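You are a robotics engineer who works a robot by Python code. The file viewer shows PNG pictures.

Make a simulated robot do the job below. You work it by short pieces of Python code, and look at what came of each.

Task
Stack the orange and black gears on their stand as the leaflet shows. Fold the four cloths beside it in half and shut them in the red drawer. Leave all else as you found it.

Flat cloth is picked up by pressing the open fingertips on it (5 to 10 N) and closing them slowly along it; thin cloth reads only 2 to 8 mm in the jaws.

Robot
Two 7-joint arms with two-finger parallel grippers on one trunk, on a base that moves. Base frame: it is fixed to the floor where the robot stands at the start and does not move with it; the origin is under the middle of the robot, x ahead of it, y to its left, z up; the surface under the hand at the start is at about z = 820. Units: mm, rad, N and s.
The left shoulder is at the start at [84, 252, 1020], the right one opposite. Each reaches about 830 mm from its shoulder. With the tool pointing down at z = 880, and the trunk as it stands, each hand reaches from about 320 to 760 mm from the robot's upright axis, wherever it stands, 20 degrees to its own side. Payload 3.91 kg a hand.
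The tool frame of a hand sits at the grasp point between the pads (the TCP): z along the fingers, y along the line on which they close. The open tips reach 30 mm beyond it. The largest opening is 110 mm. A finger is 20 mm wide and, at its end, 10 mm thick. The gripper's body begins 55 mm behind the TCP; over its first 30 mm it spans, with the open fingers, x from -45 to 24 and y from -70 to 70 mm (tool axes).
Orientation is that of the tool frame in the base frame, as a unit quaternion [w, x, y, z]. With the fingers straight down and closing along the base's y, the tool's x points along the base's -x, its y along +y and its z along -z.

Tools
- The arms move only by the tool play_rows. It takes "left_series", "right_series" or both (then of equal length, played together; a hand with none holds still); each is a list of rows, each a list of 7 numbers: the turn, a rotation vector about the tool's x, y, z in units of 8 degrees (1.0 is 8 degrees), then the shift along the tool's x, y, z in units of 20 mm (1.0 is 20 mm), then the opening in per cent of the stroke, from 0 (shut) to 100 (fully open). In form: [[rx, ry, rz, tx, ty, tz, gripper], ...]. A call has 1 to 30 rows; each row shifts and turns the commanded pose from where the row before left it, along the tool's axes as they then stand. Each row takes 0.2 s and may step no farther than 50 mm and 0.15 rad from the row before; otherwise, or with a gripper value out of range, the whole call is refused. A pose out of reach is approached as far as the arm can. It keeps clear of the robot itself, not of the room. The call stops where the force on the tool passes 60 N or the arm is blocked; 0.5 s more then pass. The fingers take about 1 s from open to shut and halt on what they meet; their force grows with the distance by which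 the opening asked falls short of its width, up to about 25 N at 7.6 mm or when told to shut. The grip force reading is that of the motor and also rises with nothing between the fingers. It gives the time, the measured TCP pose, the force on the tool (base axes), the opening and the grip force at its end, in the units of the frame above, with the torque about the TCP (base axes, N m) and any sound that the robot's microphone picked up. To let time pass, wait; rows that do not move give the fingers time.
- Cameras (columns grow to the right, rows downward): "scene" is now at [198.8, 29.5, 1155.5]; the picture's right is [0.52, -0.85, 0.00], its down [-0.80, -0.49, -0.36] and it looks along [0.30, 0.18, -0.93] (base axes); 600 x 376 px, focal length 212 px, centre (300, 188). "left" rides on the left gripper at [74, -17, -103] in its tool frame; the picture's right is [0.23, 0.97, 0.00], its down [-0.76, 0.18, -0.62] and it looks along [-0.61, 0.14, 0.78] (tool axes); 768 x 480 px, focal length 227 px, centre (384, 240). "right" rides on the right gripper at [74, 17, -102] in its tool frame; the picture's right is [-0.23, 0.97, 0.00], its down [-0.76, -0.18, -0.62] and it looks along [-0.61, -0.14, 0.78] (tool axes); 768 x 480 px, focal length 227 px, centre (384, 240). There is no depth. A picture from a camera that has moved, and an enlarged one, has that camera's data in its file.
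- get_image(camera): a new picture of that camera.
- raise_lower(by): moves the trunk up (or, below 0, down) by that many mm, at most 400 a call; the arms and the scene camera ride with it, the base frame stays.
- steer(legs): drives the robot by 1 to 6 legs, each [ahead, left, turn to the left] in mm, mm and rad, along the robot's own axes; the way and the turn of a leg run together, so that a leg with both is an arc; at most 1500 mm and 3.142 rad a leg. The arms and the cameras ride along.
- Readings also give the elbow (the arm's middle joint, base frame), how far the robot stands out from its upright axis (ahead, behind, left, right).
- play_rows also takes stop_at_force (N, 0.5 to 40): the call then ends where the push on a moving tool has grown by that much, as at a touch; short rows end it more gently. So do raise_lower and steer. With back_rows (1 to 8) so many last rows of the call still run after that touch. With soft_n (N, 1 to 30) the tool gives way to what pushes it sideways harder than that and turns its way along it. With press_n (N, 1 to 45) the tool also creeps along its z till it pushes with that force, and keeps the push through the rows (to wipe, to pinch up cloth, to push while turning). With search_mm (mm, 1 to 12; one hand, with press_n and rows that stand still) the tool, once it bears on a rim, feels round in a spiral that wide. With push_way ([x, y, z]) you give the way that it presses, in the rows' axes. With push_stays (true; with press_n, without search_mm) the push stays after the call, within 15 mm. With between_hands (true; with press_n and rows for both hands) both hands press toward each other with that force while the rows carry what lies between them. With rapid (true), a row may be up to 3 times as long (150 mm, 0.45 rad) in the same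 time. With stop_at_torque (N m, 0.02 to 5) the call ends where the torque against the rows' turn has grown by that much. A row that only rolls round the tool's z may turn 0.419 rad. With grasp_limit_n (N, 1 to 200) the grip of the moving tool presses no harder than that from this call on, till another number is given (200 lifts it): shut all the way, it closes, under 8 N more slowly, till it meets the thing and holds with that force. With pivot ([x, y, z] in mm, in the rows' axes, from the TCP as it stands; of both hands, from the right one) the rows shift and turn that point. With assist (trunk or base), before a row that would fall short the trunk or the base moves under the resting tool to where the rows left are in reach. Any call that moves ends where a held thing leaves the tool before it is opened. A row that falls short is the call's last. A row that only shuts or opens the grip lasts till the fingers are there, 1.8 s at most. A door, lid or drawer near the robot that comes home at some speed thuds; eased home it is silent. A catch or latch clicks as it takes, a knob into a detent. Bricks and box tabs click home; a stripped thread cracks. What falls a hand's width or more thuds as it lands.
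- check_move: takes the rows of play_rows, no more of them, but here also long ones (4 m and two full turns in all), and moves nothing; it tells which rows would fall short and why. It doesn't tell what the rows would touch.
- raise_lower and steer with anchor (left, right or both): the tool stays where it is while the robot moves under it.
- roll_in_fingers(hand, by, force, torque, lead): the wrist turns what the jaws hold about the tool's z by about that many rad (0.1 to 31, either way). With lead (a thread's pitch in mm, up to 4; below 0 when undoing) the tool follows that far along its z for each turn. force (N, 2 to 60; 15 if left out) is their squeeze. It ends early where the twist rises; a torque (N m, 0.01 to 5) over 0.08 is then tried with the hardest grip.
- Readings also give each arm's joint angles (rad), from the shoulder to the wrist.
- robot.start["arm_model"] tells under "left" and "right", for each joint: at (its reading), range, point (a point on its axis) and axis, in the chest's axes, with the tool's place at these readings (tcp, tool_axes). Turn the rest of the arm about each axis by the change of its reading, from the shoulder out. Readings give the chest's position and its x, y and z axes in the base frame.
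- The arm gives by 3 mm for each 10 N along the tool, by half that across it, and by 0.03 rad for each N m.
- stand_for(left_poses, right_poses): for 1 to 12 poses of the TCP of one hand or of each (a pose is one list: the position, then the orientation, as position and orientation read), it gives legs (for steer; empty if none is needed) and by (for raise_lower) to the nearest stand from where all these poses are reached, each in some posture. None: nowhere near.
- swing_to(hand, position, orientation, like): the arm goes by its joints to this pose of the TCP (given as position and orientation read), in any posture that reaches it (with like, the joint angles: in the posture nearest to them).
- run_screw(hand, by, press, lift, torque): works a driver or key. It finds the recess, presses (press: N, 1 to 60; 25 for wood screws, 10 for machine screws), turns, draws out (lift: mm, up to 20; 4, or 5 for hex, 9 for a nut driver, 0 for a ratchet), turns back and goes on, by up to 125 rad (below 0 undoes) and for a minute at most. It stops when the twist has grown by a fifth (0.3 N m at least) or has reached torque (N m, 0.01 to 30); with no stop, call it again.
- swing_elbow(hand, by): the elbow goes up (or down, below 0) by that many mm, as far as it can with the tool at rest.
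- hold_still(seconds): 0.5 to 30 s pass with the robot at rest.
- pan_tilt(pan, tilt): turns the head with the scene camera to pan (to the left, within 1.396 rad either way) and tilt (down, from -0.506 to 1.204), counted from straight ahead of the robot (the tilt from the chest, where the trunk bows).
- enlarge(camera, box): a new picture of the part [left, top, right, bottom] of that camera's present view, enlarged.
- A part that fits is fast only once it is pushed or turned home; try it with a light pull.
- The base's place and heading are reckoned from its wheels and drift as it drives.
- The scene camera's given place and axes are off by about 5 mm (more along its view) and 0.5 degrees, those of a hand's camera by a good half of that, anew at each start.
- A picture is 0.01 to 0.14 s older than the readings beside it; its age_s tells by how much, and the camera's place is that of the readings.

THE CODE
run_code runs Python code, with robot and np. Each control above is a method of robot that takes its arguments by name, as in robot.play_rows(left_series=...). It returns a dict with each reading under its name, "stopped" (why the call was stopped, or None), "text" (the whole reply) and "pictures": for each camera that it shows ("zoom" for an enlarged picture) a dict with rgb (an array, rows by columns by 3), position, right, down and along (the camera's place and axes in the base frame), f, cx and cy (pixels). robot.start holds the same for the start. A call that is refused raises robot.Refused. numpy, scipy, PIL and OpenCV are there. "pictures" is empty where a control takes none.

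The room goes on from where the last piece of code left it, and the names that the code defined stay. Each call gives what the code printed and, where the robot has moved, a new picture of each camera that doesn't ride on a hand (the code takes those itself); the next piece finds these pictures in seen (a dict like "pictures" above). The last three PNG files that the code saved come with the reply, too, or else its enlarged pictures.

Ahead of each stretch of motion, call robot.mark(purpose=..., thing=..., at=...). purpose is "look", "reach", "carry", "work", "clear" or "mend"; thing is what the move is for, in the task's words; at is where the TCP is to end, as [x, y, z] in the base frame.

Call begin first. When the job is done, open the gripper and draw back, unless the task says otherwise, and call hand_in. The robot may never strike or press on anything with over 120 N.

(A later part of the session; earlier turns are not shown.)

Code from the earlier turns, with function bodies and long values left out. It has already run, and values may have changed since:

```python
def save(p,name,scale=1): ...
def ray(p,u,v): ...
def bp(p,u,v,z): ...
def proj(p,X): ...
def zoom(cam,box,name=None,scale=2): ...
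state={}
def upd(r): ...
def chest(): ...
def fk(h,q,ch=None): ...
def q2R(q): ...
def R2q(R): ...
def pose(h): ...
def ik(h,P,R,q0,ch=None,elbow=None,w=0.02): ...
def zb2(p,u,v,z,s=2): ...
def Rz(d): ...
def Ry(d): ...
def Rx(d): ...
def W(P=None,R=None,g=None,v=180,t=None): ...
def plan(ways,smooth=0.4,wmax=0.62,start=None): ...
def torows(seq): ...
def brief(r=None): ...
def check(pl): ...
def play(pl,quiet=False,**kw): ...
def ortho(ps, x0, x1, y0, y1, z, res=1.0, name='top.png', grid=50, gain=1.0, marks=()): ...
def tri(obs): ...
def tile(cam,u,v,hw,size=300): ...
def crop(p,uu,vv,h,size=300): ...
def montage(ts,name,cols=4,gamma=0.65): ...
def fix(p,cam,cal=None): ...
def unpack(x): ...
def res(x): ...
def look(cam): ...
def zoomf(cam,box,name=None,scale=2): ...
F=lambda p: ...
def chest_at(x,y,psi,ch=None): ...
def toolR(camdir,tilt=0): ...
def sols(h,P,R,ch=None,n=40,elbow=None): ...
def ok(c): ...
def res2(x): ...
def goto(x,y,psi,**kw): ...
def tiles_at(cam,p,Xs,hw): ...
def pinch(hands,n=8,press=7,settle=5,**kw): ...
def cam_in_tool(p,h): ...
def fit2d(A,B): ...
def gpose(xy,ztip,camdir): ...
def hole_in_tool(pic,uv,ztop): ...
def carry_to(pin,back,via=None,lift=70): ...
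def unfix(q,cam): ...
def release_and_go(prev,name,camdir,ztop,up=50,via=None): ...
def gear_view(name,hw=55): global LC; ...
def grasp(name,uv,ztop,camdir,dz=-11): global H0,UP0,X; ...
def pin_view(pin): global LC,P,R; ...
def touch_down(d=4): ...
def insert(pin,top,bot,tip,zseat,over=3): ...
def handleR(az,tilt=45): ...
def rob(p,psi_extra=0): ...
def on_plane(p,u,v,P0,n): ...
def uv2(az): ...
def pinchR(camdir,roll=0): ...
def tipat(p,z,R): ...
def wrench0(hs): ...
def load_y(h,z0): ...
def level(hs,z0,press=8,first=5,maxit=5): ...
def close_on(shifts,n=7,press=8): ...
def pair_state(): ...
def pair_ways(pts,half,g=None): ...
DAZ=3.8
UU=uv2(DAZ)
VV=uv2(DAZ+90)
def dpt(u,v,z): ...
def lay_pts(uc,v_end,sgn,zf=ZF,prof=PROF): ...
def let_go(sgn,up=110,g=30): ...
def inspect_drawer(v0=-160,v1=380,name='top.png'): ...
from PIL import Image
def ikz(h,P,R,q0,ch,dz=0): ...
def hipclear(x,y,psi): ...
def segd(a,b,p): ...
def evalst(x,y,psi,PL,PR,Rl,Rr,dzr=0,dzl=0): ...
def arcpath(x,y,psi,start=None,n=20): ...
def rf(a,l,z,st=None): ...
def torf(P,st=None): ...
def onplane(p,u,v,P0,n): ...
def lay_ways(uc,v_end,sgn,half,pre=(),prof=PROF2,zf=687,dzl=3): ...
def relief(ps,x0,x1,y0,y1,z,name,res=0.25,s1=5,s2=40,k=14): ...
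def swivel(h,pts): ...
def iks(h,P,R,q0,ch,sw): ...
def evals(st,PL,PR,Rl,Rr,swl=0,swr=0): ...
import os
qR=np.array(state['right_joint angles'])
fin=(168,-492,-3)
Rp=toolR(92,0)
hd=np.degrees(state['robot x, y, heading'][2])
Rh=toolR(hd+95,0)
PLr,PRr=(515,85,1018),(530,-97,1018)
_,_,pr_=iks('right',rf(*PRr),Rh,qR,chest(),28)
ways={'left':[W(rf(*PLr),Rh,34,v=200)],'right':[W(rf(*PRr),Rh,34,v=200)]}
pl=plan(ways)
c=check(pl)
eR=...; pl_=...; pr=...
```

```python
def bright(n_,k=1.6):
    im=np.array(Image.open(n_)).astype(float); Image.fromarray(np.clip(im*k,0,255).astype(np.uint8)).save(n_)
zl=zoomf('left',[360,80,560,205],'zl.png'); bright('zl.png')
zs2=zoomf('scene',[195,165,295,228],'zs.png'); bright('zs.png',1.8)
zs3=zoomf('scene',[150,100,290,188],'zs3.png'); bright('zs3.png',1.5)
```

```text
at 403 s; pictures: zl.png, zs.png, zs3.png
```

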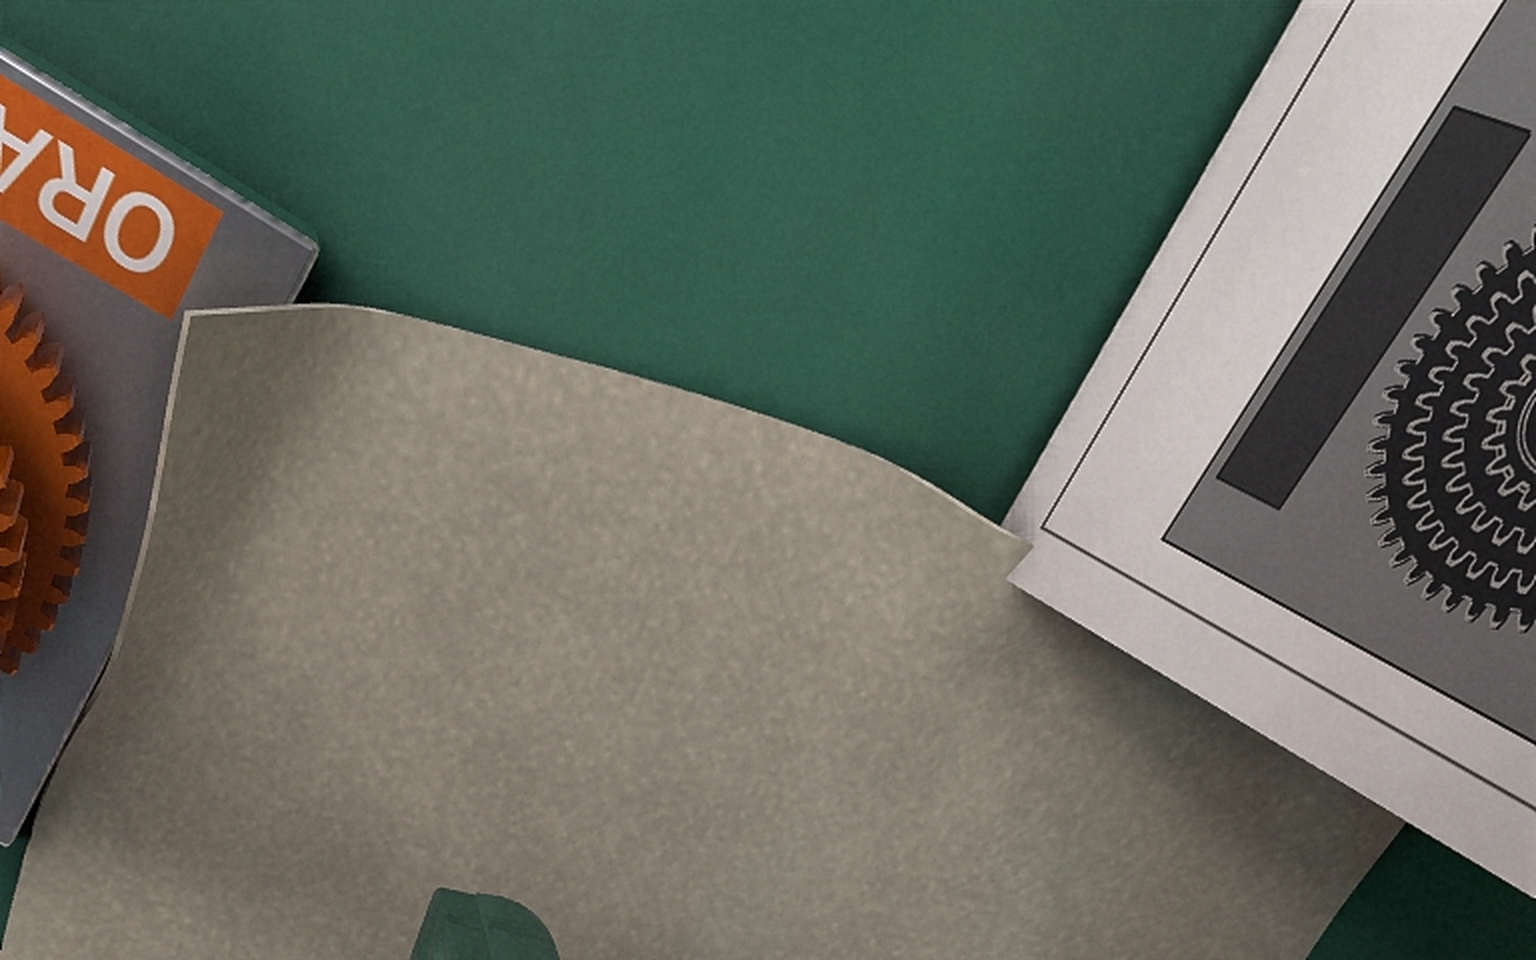

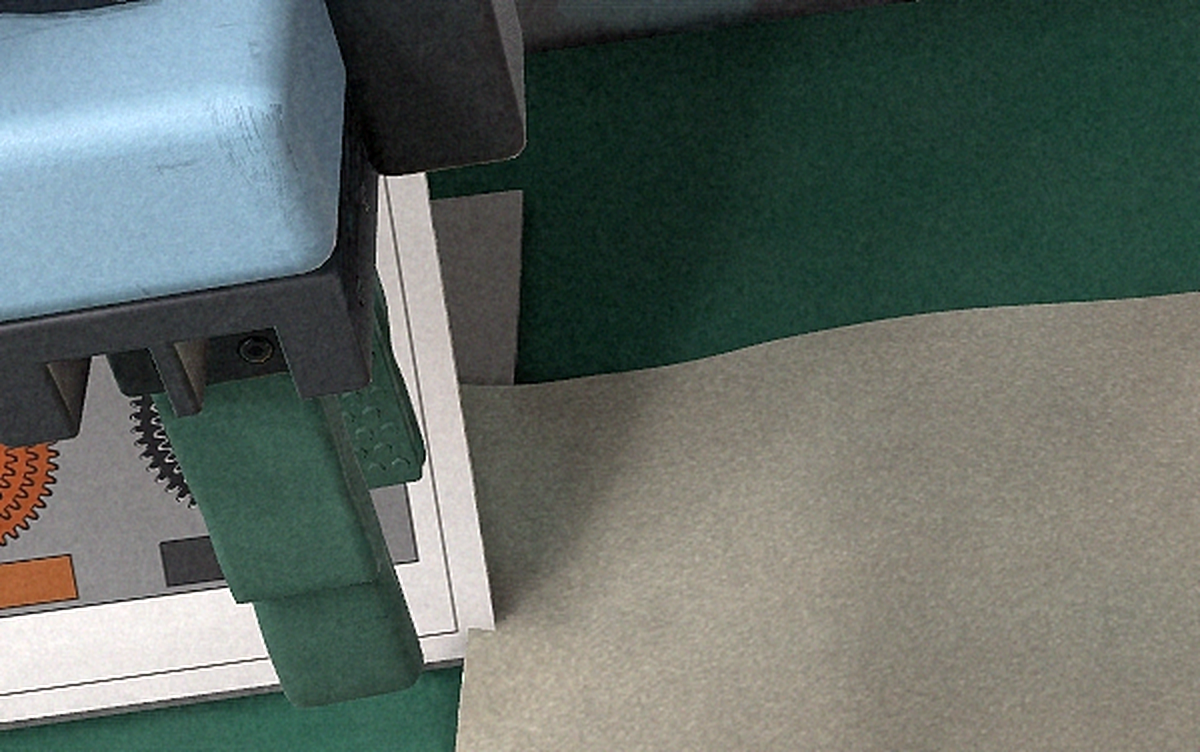

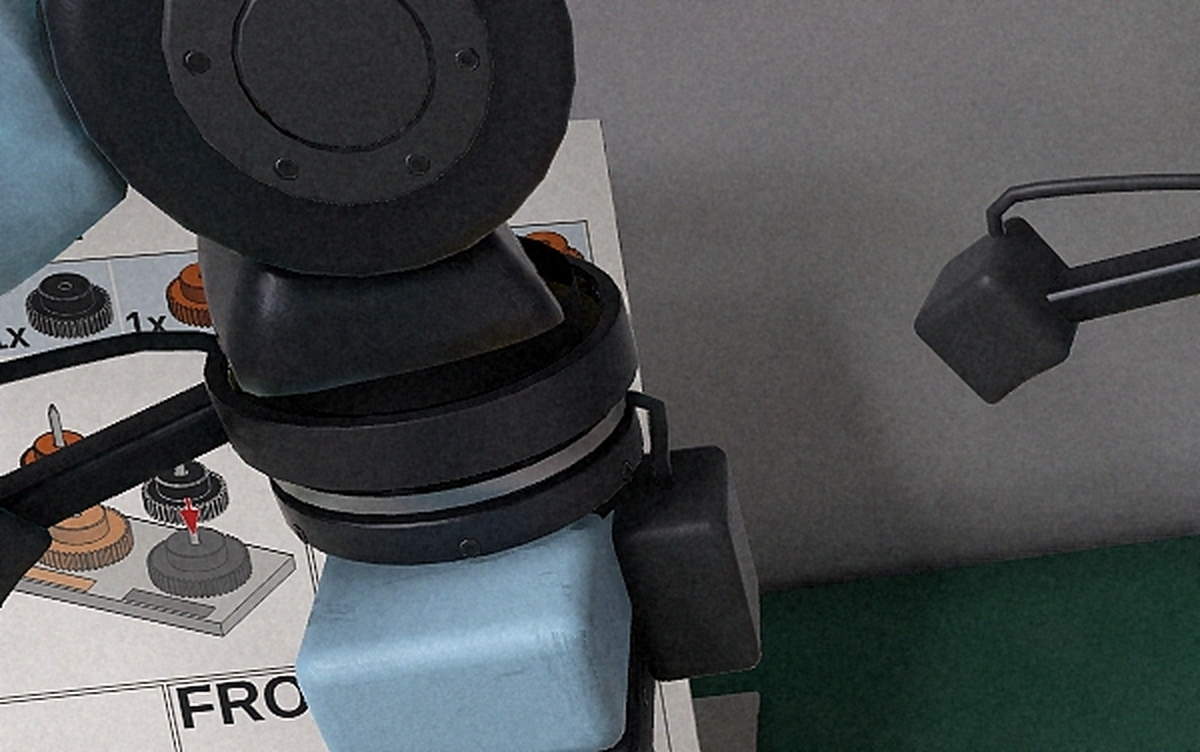

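```python
A=onplane(zs3,601/2,120/2,np.array([820,-410,0.]),np.array([-0.06,1,0.])); print('top right',A.round())
X,e=tri([(zl,1042/2,528/2),(zs2,456/2,631/2)]); print('frame corner',X.round(),e)
X2,e=tri([(zl,1164/2,540/2),(zs2,417/2,561/2)]); print('panel corner',X2.round(),e)
for uv in((430,175),):
    print(onplane(zs2,uv[0]/2,uv[1]/2,np.array([820,-410,0.]),np.array([-0.06,1,0.])).round())
print('NL corner',bp(zl,187/2,312/2,832).round())
ortho([pl_,pr],630,990,-700,-340,821,res=0.4,gain=1.4,name='top.png')
```

```text
top right [1075. -395. 1045.]
frame corner [ 824. -404.  825.] [1.2, 1.2]
panel corner [ 834. -398.  842.] [0.9, 0.9]
[ 940. -403.  882.]
NL corner [ 680. -410.  832.]
at 403 s; pictures: top.png
```

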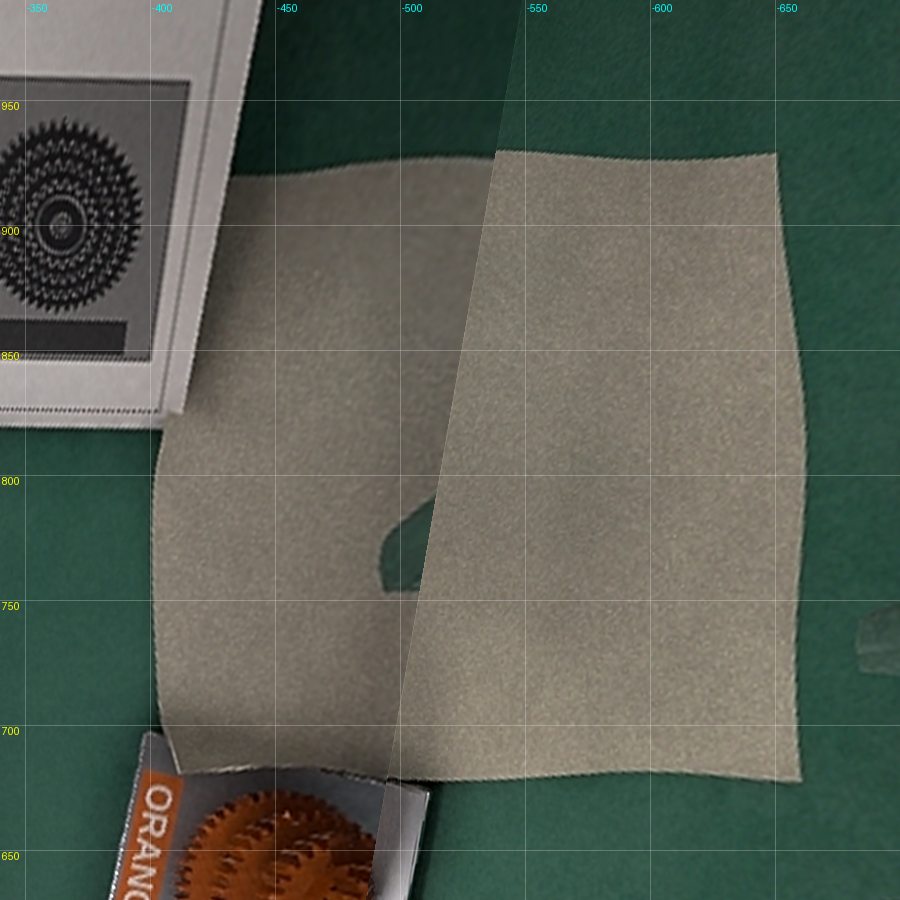

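```python
pL=np.array([794,-443.]); pR=np.array([798,-623.])
az=np.degrees(np.arctan2(*(pL-pR)[::-1])); Rp=toolR(az,0); print(az)
bx,by,bh=state['robot x, y, heading']; qL=np.array(state['left_joint angles']); qR=np.array(state['right_joint angles'])
evals((bx,by,np.degrees(bh)),(*pL,850),(*pR,848),Rp,Rp,7,22)
ways={'left':[W((765,-440,1005),Rp,30,v=170),W((792,-443,950),Rp,30,v=170),W((*pL,873),Rp,30,v=130)],
      'right':[W((771,-620,1005),Rp,30,v=170),W((796,-623,950),Rp,30,v=170),W((*pR,869),Rp,30,v=130)]}
pl=plan(ways); c=check(pl)
if ok(c):
    robot.mark(purpose='reach',thing='beige cloth',at=[798,-623,848])
    r=play(pl)
    pr=look('right'); pl_=look('left')
    ortho([pl_],640,950,-690,-380,820.5,res=0.5,name='top.png',marks=[pL,pR],gain=1.4)
    ortho([pr],640,950,-690,-380,820.5,res=0.5,name='top2.png',marks=[pL,pR],gain=1.4)
    save(pl_,'l.png',1.5)
```

```text
91.27303002005671
(160.1, -500.0, np.float64(-1.8334649444186344)): hip 153 knee x 349
   left err 0.0 d 592 sw 7 elb [ 574. -233. 1091.] pin 149 q [2.01, 0.16, -1.73, 0.99, 1.61, -1.4, -0.69]
   right err 0.0 d 593 sw 22 elb [ 555. -794. 1121.] pin 253 q [2.12, 0.18, -1.98, 0.98, -1.3, 1.27, -0.88]
10 rows; every row is in reach
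left [ 793.5 -443.5  873.1] F [-0.2  0.   0.1] open 34.2 gf 0.1 elb [ 574.  -229.1 1099. ] q [2.03, 0.18, -1.68, 1.01, 1.6, -1.45, -0.68]
right [ 797.  -624.1  868.7] F [ 0.  -0.2 -0.3] open 32.2 gf 0.1 elb [ 554.1 -796.1 1139. ] q [2.18, 0.19, -2.02, 1.01, -1.23, 1.27, -0.88]
base [160.1, -500.0, -0.032] chest [215.0, -497.7, 1124.7] t 405.6 stopped None
  > left joints allow a turn about the tool's z of: [2.269, -3.665]
  > right joints allow a turn about the tool's z of: [4.014, -2.094]
at 406 s; pictures: scene, top.png, top2.png, l.png
```

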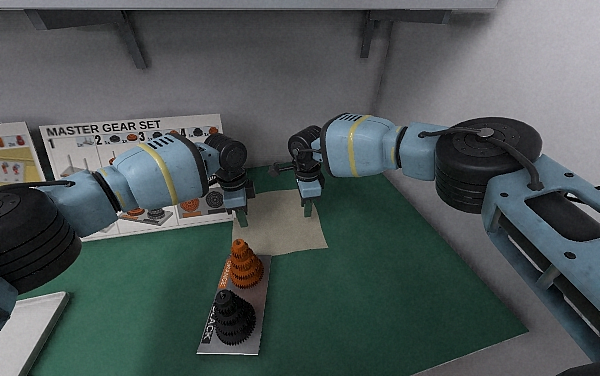

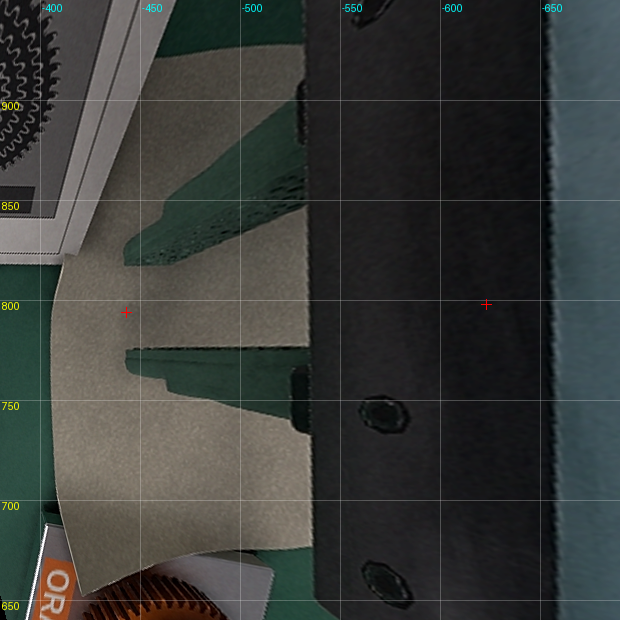

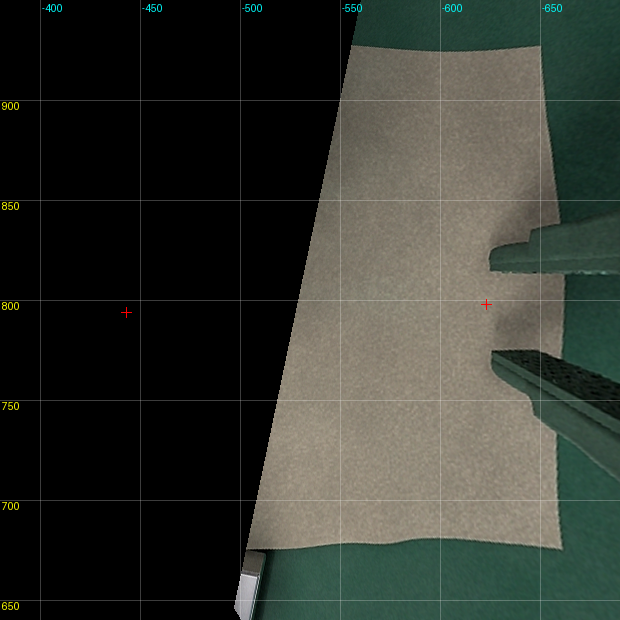

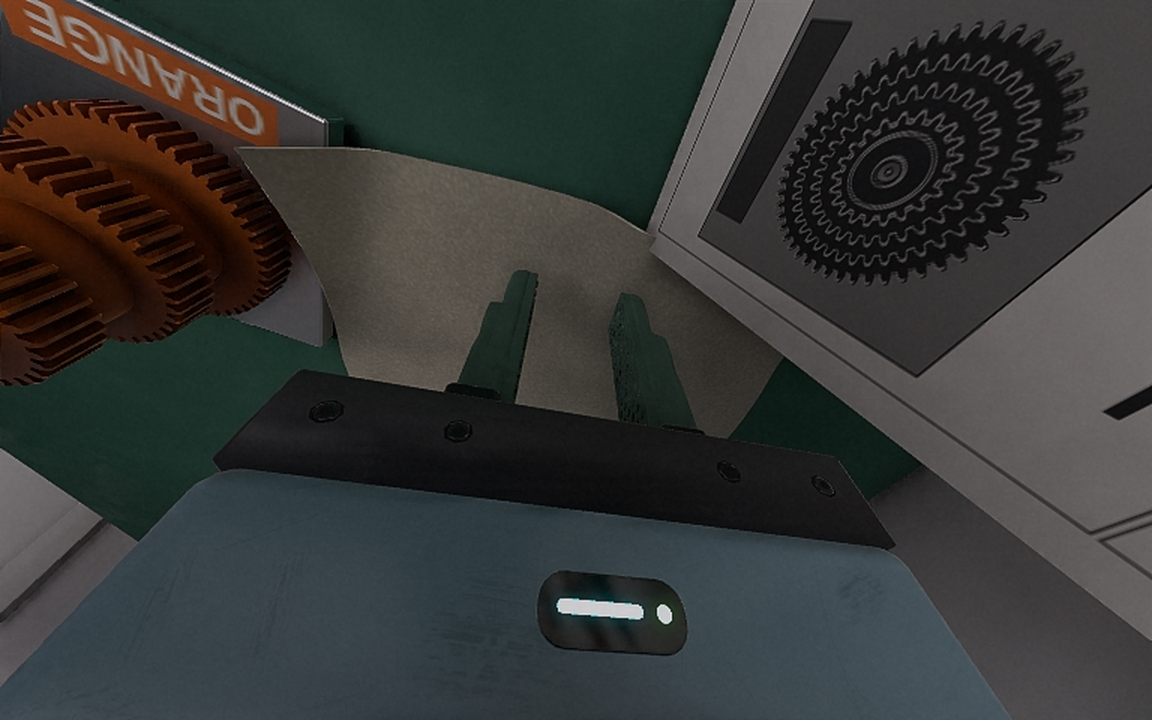

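```python
pL=np.array([793,-444.]); pR=np.array([796.5,-624.]); Rp=toolR(91.1,0)
z0=wrench0(['left','right'])
r=play(plan({'left':[W((*pL,857),Rp,30,v=60)],'right':[W((*pR,852),Rp,30,v=60)]},smooth=0.2),quiet=True)
ok_,tot=level(['left','right'],z0,press=8,first=4)
print(ok_,tot); brief()
```

```text
0 left load at -0.59 Fz 7.5 z 851.6 roll so far 0.0
0 right load at -0.95 Fz 8.6 z 847.0 roll so far 0.0
1 left load at 0.39 Fz 9.4 z 851.6 roll so far 0.009
1 right load at 0.75 Fz 7.6 z 846.9 roll so far 0.018
2 left load at 0.32 Fz 7.1 z 851.6 roll so far 0.009
2 right load at -0.13 Fz 8.0 z 846.9 roll so far 0.013
True {'left': 0.009, 'right': 0.013499999999999998}
left [ 793.1 -444.6  851.6] F [-0.3  0.   7.2] open 31.4 gf 0.8 elb [ 573.9 -236.1 1089.8] q [2.0, 0.15, -1.71, 0.98, 1.6, -1.41, -0.7]
right [ 797.4 -623.4  846.9] F [-1.2 -0.7  7.7] open 32.2 gf 0.0 elb [ 555.  -789.3 1125. ] q [2.13, 0.16, -2.03, 0.96, -1.24, 1.26, -0.89]
base [160.1, -500.0, -0.032] chest [213.4, -497.6, 1126.7] t 409.4 stopped None
at 409 s; pictures: scene
```

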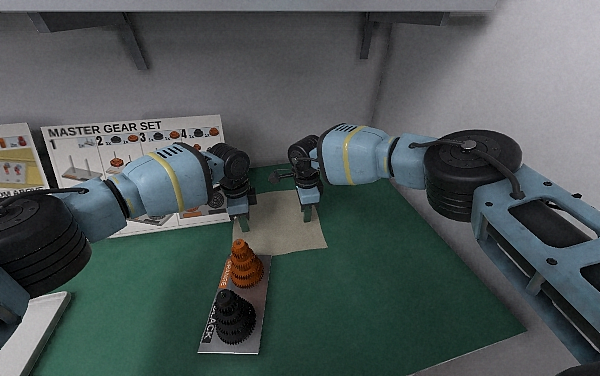

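```python
robot.mark(purpose='work',thing='beige cloth',at=[797,-623,847])
r=close_on({'left':0,'right':0},n=6,press=8)
pr=look('right'); pl_=look('left')
Image.fromarray(np.hstack([pl_['rgb'],pr['rgb']])).save('m.png'); bright('m.png',1.3)
zs=zoomf('scene',[200,170,360,270],'z.png'); bright('z.png',1.4)
```

```text
left [ 793.4 -444.2  851.5] F [ 0.4 -1.1  7.9] open 2.2 gf 25.0 elb [ 574.  -236.1 1088.9] q [2.0, 0.15, -1.71, 0.97, 1.6, -1.42, -0.7]
right [ 797.7 -623.4  847. ] F [-1.   0.6  9.3] open 2.2 gf 25.2 elb [ 555.1 -789.1 1123.8] q [2.13, 0.16, -2.03, 0.95, -1.24, 1.26, -0.91]
base [160.1, -500.0, -0.032] chest [213.3, -497.6, 1126.7] t 412.4 stopped None
  > left_mean force: [0.46, -0.66, 7.94]
  > right_mean force: [0.33, 0.16, 8.03]
  > left joints allow a turn about the tool's z of: [2.269, -3.665]
  > right joints allow a turn about the tool's z of: [4.014, -2.094]
at 412 s; pictures: scene, m.png, z.png
```

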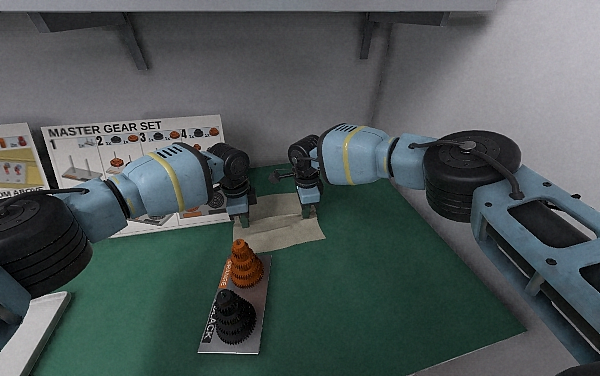

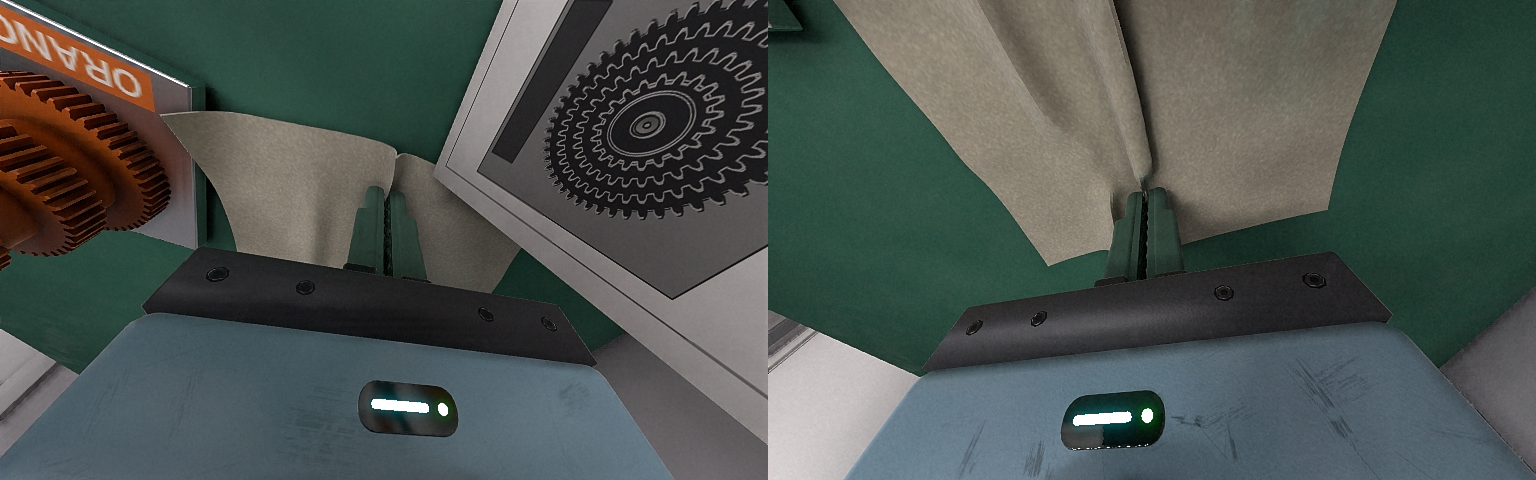

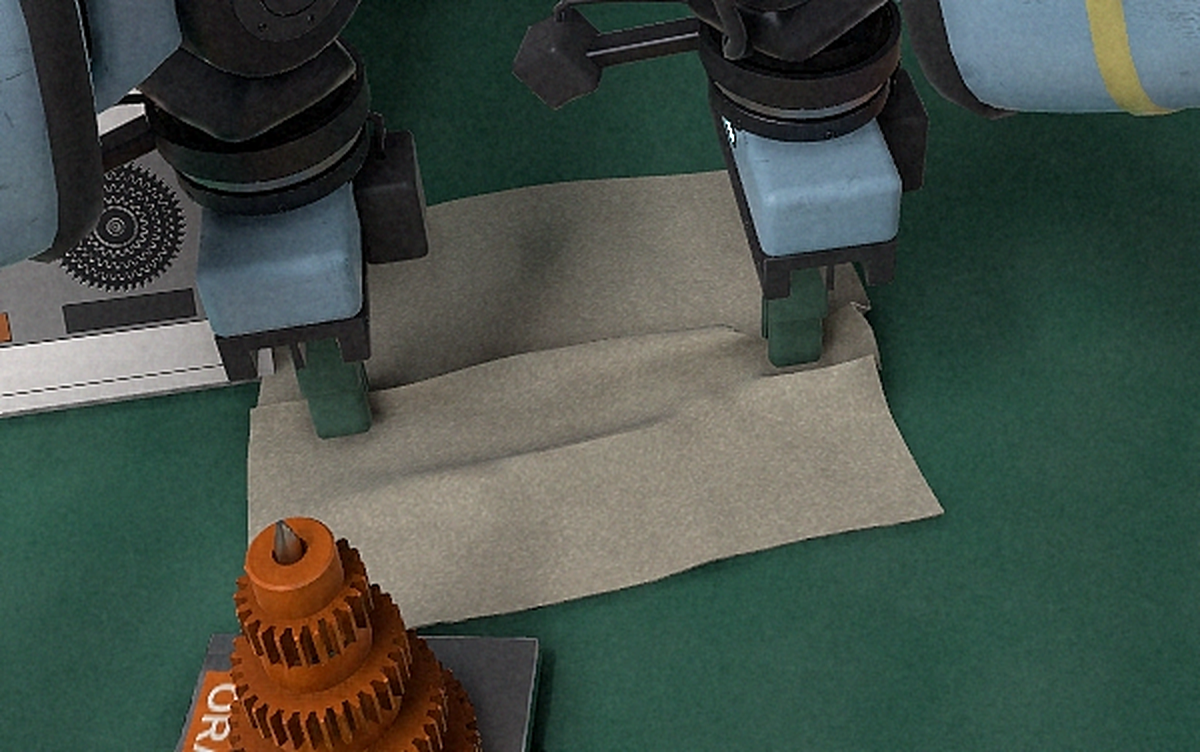

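```python
c0,az0,half=pair_state(); c0[2]=849; print(c0,az0,half)
robot.mark(purpose='carry',thing='beige cloth',at=[295,5,730])
ways=pair_ways([(c0+[0,-6,6],az0,40),(c0+[0,-40,12],az0,60),(c0+[-2,-62,60],az0,110),(c0+[-12,-75,155],az0,130)],half,g=0)
pl=plan(ways); c=check(pl)
if ok(c):
    r=play(pl)
    zs=zoomf('scene',[200,130,380,243],'z.png'); bright('z.png',1.3)
    pr=look('right'); pl_=look('left')
    Image.fromarray(np.hstack([pl_['rgb'],pr['rgb']])).save('m.png'); bright('m.png',1.3)
```

```text
[ 795.5 -533.8  849. ] 91.37457914305928 89.62579148883428
13 rows; every row is in reach
left [ 781.7 -519.2  999.6] F [-0.2 -1.1  0.3] open 2.2 gf 24.8 elb [ 567.  -299.9 1162. ] q [2.21, -0.04, -1.59, 0.82, 1.69, -1.66, -0.65]
right [ 785.5 -698.3  998.8] F [-0.3  0.7 -0.8] open 2.2 gf 24.8 elb [ 525.1 -863.1 1208.1] q [2.4, 0.4, -1.95, 1.16, -1.19, 1.47, -0.94]
base [160.1, -500.0, -0.032] chest [214.9, -497.7, 1126.2] t 415.5 stopped None
  > left joints allow a turn about the tool's z of: [2.269, -3.665]
  > right joints allow a turn about the tool's z of: [4.014, -2.094]
at 416 s; pictures: scene, z.png, m.png
```

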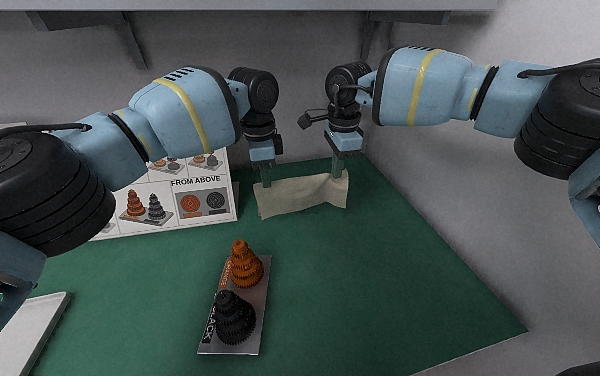

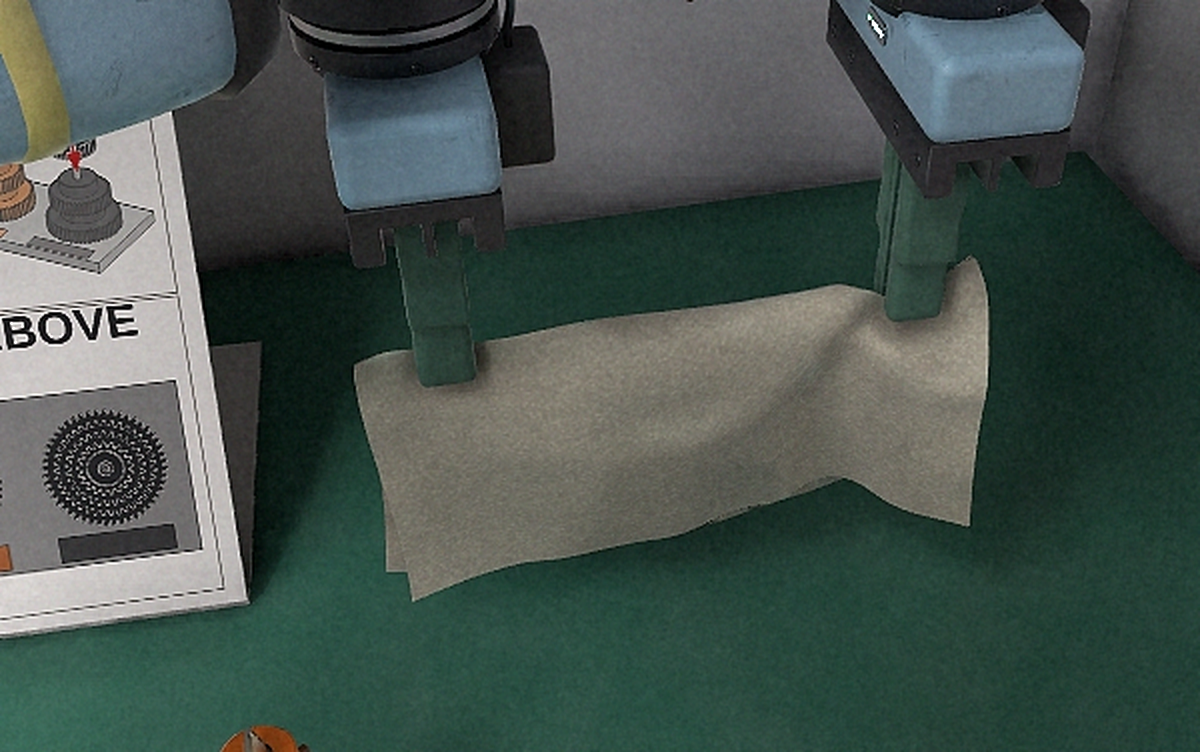

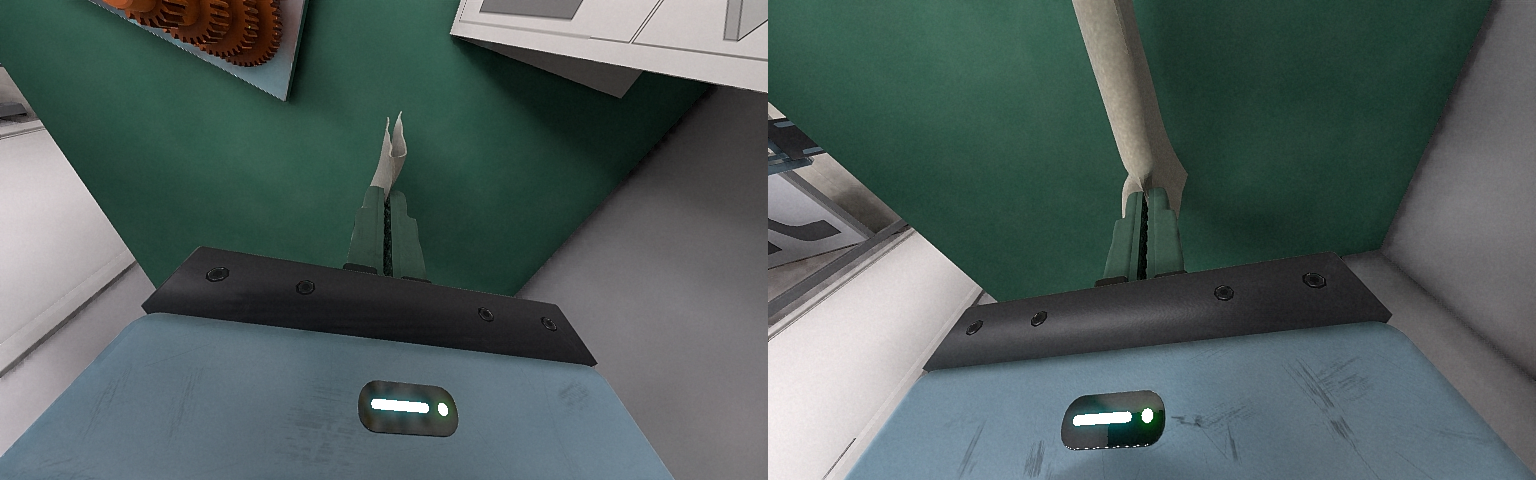

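```python
c1,az1,half=pair_state(); hd=np.degrees(state['robot x, y, heading'][2])
sw=swivel('right',fk('right',state['right_joint angles'])[2]); print(sw)
ways=pair_ways([((694,-606,1022),az1,150),((672,-585,1118),az1,150),((655,-515,1137),hd+93,150)],half,g=0)
pl=plan(ways); c=check(pl); q=np.array(state['right_joint angles']); ymin=0
for (P,R,g),(PL_,_,_) in zip(pl['right'],pl['left']):
    q,e,pts=iks('right',P,R,q,chest(),sw); ymin=min(ymin,pts[3][1]); print(P.round(),PL_.round(),pts[3].round(),round(e,1))
eR=torf(pts[3]); PRr=torf(pl['right'][-1][0]); PLr=torf(pl['left'][-1][0])
for s in arcpath(140,-520,92,n=8): print(np.round(s),'hip',round(hipclear(*s)),'R',rf(*PRr,s).round(),'L',rf(*PLr,s).round(),'eR',rf(*eR,s).round(),'rearR',rf(-300,-175,0,s).round())
```

```text
21.20830976318827
11 rows; every row is in reach
[ 786. -698.  999.] [ 782. -519. 1000.] [ 525. -863. 1208.] 0.0
[ 778. -698. 1001.] [ 774. -519. 1001.] [ 522. -869. 1212.] 0.0
[ 757. -697. 1006.] [ 753. -518. 1007.] [ 512. -884. 1221.] 0.0
[ 728. -697. 1014.] [ 724. -517. 1014.] [ 499. -902. 1232.] 0.0
[ 704. -695. 1025.] [ 700. -515. 1026.] [ 487. -913. 1242.] 0.0
[ 690. -690. 1047.] [ 686. -511. 1047.] [ 480. -915. 1255.] 0.0
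[ 684. -684. 1076.] [ 680. -505. 1076.] [ 475. -911. 1268.] 0.0
[ 677. -676. 1103.] [ 673. -497. 1103.] [ 471. -905. 1280.] 0.0
[ 670. -659. 1120.] [ 667. -480. 1120.] [ 472. -894. 1288.] 0.0
[ 664. -633. 1129.] [ 660. -453. 1129.] [ 478. -878. 1292.] 0.0
[ 659. -612. 1135.] [ 655. -433. 1135.] [ 483. -864. 1294.] 0.0
[ 657. -605. 1137.] [ 653. -425. 1137.] [ 485. -859. 1294.] 0.0
[ 160. -500.   -2.] hip 153 R [ 657. -605. 1137.] L [ 653. -425. 1137.] eR [ 485. -859. 1294.] rearR [-145. -665.    0.]
[ 156. -500.   10.] hip 163 R [ 664. -502. 1137.] L [ 624. -327. 1137.] eR [ 547. -786. 1294.] rearR [-109. -724.    0.]
[ 152. -501.   22.] hip 165 R [ 650. -399. 1137.] L [ 575. -237. 1137.] eR [ 593. -701. 1294.] rearR [ -62. -775.    0.]
[ 149. -503.   33.] hip 176 R [ 615. -302. 1137.] L [ 509. -158. 1137.] eR [ 621. -609. 1294.] rearR [  -6. -814.    0.]
[ 146. -506.   45.] hip 194 R [ 561. -214. 1137.] L [ 428.  -95. 1137.] eR [ 630. -513. 1294.] rearR [  58. -842.    0.]
[ 143. -509.   57.] hip 220 R [ 491. -139. 1137.] L [ 336.  -49. 1137.] eR [ 619. -418. 1294.] rearR [ 125. -856.    0.]
[ 141. -512.   69.] hip 255 R [ 407.  -79. 1137.] L [ 237.  -23. 1137.] eR [ 589. -327. 1294.] rearR [ 194. -855.    0.]
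[ 140. -516.   80.] hip 294 R [ 312.  -38. 1137.] L [ 134.  -17. 1137.] eR [ 540. -243. 1294.] rearR [ 262. -841.    0.]
[ 140. -520.   92.] hip 326 R [ 211.  -17. 1137.] L [  33.  -33. 1137.] eR [ 476. -172. 1294.] rearR [ 325. -814.    0.]
at 416 s; pictures: scene
```

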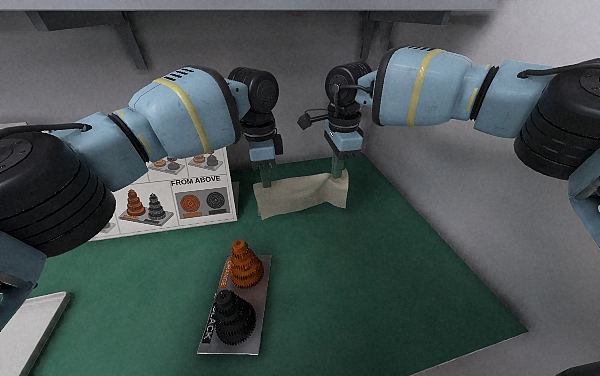

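```python
ways=pair_ways([((698,-606,1022),az1,140),((680,-588,1122),az1,140),((655,-515,1137),hd+93,150)],half,g=0)
pl=plan(ways); c=check(pl)
if ok(c):
    r=play(pl)
    eR=torf(state['right_elbow']); print(np.hypot(*eR[:2]))
    if not r['stopped'] and np.hypot(*eR[:2])<510 and min(state['left_opening'],state['right_opening'])>1:
        r=goto(142,-522,92)
        inspect_drawer(-200,300)
```

```text
12 rows; every row is in reach
left [ 653.3 -425.3 1136.8] F [ 0.  -0.6  0.2] open 2.2 gf 24.7 elb [ 533.9 -151.9 1246. ] q [2.48, 0.41, -1.5, 1.56, 1.96, -1.8, -0.3]
right [ 656.8 -604.3 1136.7] F [ 0.1 -0.2 -1.1] open 2.2 gf 24.7 elb [ 480.9 -855.2 1301.1] q [2.71, 0.38, -1.84, 1.53, -0.98, 1.6, -0.55]
base [160.1, -500.0, -0.032] chest [215.0, -497.8, 1125.6] t 419.3 stopped None
  > left joints allow a turn about the tool's z of: [2.618, -3.491]
  > right joints allow a turn about the tool's z of: [3.665, -2.618]
478.622690644729
left [  32.4  -36.9 1136.2] F [0.5 0.  0.5] open 2.2 gf 25.5 elb [-229.  -180.9 1245.9] q [2.48, 0.41, -1.5, 1.56, 1.96, -1.8, -0.3]
right [ 209.8  -17.5 1136.3] F [ 0.3  0.2 -0.4] open 2.2 gf 25.1 elb [ 476.  -171.1 1301.1] q [2.71, 0.38, -1.84, 1.53, -0.98, 1.61, -0.55]
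base [148.8, -515.1, 1.623] chest [143.6, -467.3, 1125.4] t 423.9 stopped None
[550.0, 300.0, 430.0, 420.0]
at 426 s; pictures: scene, z1.png, top.png
```

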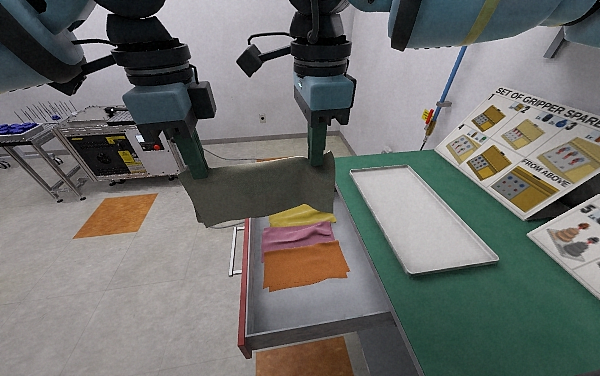

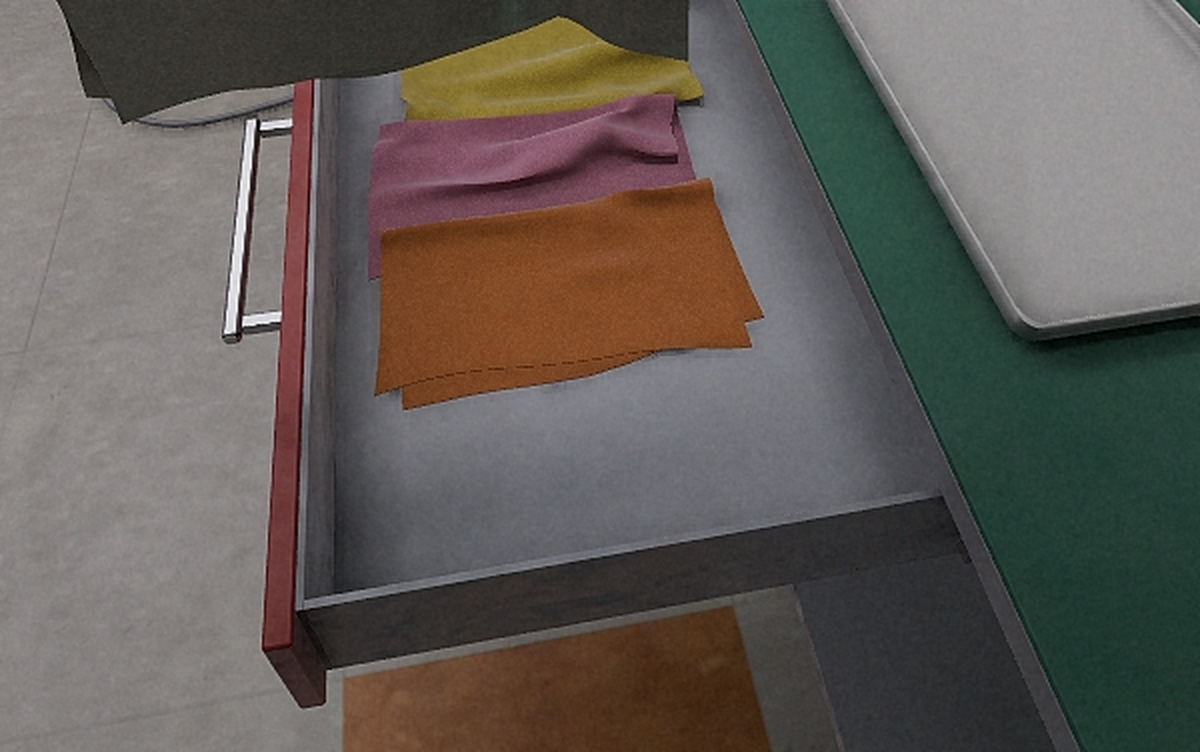

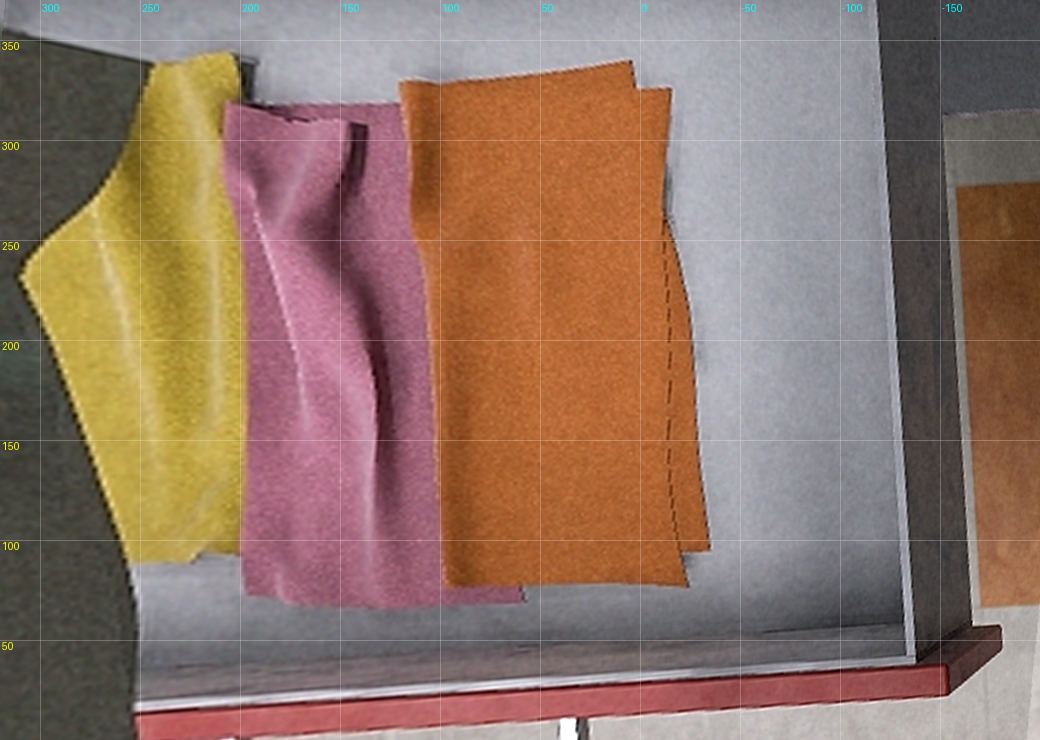

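```python
S=look('scene'); z1=zoomf('scene',[230,290,410,376],'z1.png'); bright('z1.png',1.5); print(S['position'], z1['rgb'].shape)
def uvof(X): return np.array([X@UU,X@VV,X[2]]).round(1)
for uv in ((247,333.5),(389,312)):
    for z in (770,775,780): print(uv,z,uvof(bp(S,*uv,z)))
for uv in ((253,349),(393,326)):
    for z in (678,684): print(uv,z,uvof(bp(S,*uv,z)))
```

```text
[ 156.7 -310.2 1299.8] (376, 600, 3)
(247, 333.5) 770 [  46.9 -157.2  770. ]
(247, 333.5) 775 [  47.8 -158.7  775. ]
(247, 333.5) 780 [  48.6 -160.3  780. ]
(389, 312) 770 [ 366.6 -166.3  770. ]
(389, 312) 775 [ 364.4 -167.7  775. ]
(389, 312) 780 [ 362.2 -169.2  780. ]
(253, 349) 678 [  46.6 -163.5  678. ]
(253, 349) 684 [  47.5 -165.1  684. ]
(393, 326) 678 [ 401.1 -172.   678. ]
(393, 326) 684 [ 398.6 -173.5  684. ]
at 426 s; pictures: z1.png
```

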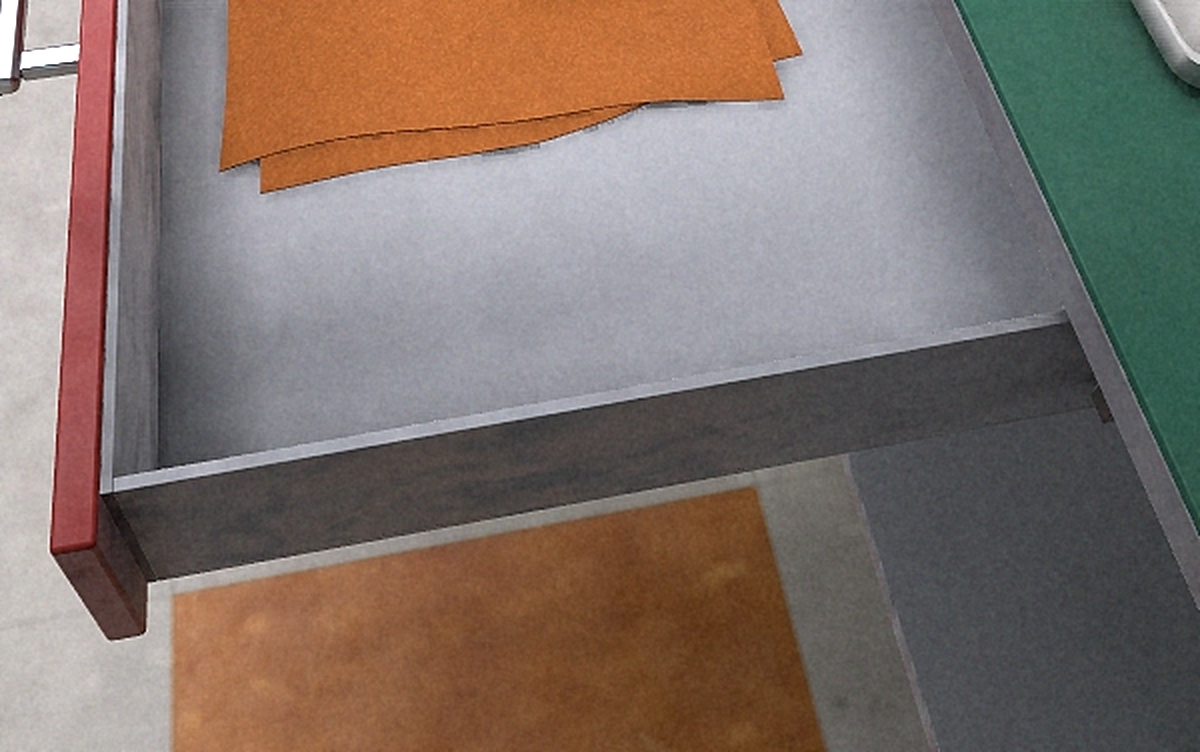

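```python
PROF4=((142,-118),(116,-115),(96,-100),(72,-71),(44,-35),(23,-9),(14,0))
c1,az1,half=pair_state(); print(c1,az1,half)
robot.mark(purpose='carry',thing='beige cloth',at=[float(x) for x in dpt(205+half,-12,730)])
ways=lay_ways(205,-12,+1,half,pre=[(dpt(203,-124,975),DAZ+180,180)],prof=PROF4,zf=686,dzl=4)
for h in ways: ways[h][1]['v']=125; ways[h][2]['v']=85; ways[h][3]['v']=90
pl=plan(ways); c=check(pl)
if ok(c):
    r=play(pl)
    inspect_drawer(-200,200)
    pr=look('right'); pl_=look('left')
    Image.fromarray(np.hstack([pl_['rgb'],pr['rgb']])).save('m.png')
```

```text
[ 121.1  -27.2 1136.2] -173.759083020237 89.22880700760265
22 rows; every row is in reach
left [115.7  -3.7 734.2] F [ 0.4 -0.1  0.4] open 2.2 gf 24.7 elb [-136.1 -139.  1042. ] q [1.87, 0.11, -1.89, 1.29, 1.47, -1.19, -0.33]
right [294.3   7.5 730.3] F [-0.2  0.  -0.1] open 2.2 gf 24.9 elb [ 516.1 -126.9 1087. ] q [2.02, 0.51, -2.12, 1.57, -1.61, 1.0, -0.5]
base [148.8, -515.1, 1.621] chest [143.8, -467.8, 1125.4] t 430.3 stopped None
  > left joints allow a turn about the tool's z of: [2.618, -3.316]
  > right joints allow a turn about the tool's z of: [3.491, -2.443]
at 430 s; pictures: scene, z1.png, top.png, m.png
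```

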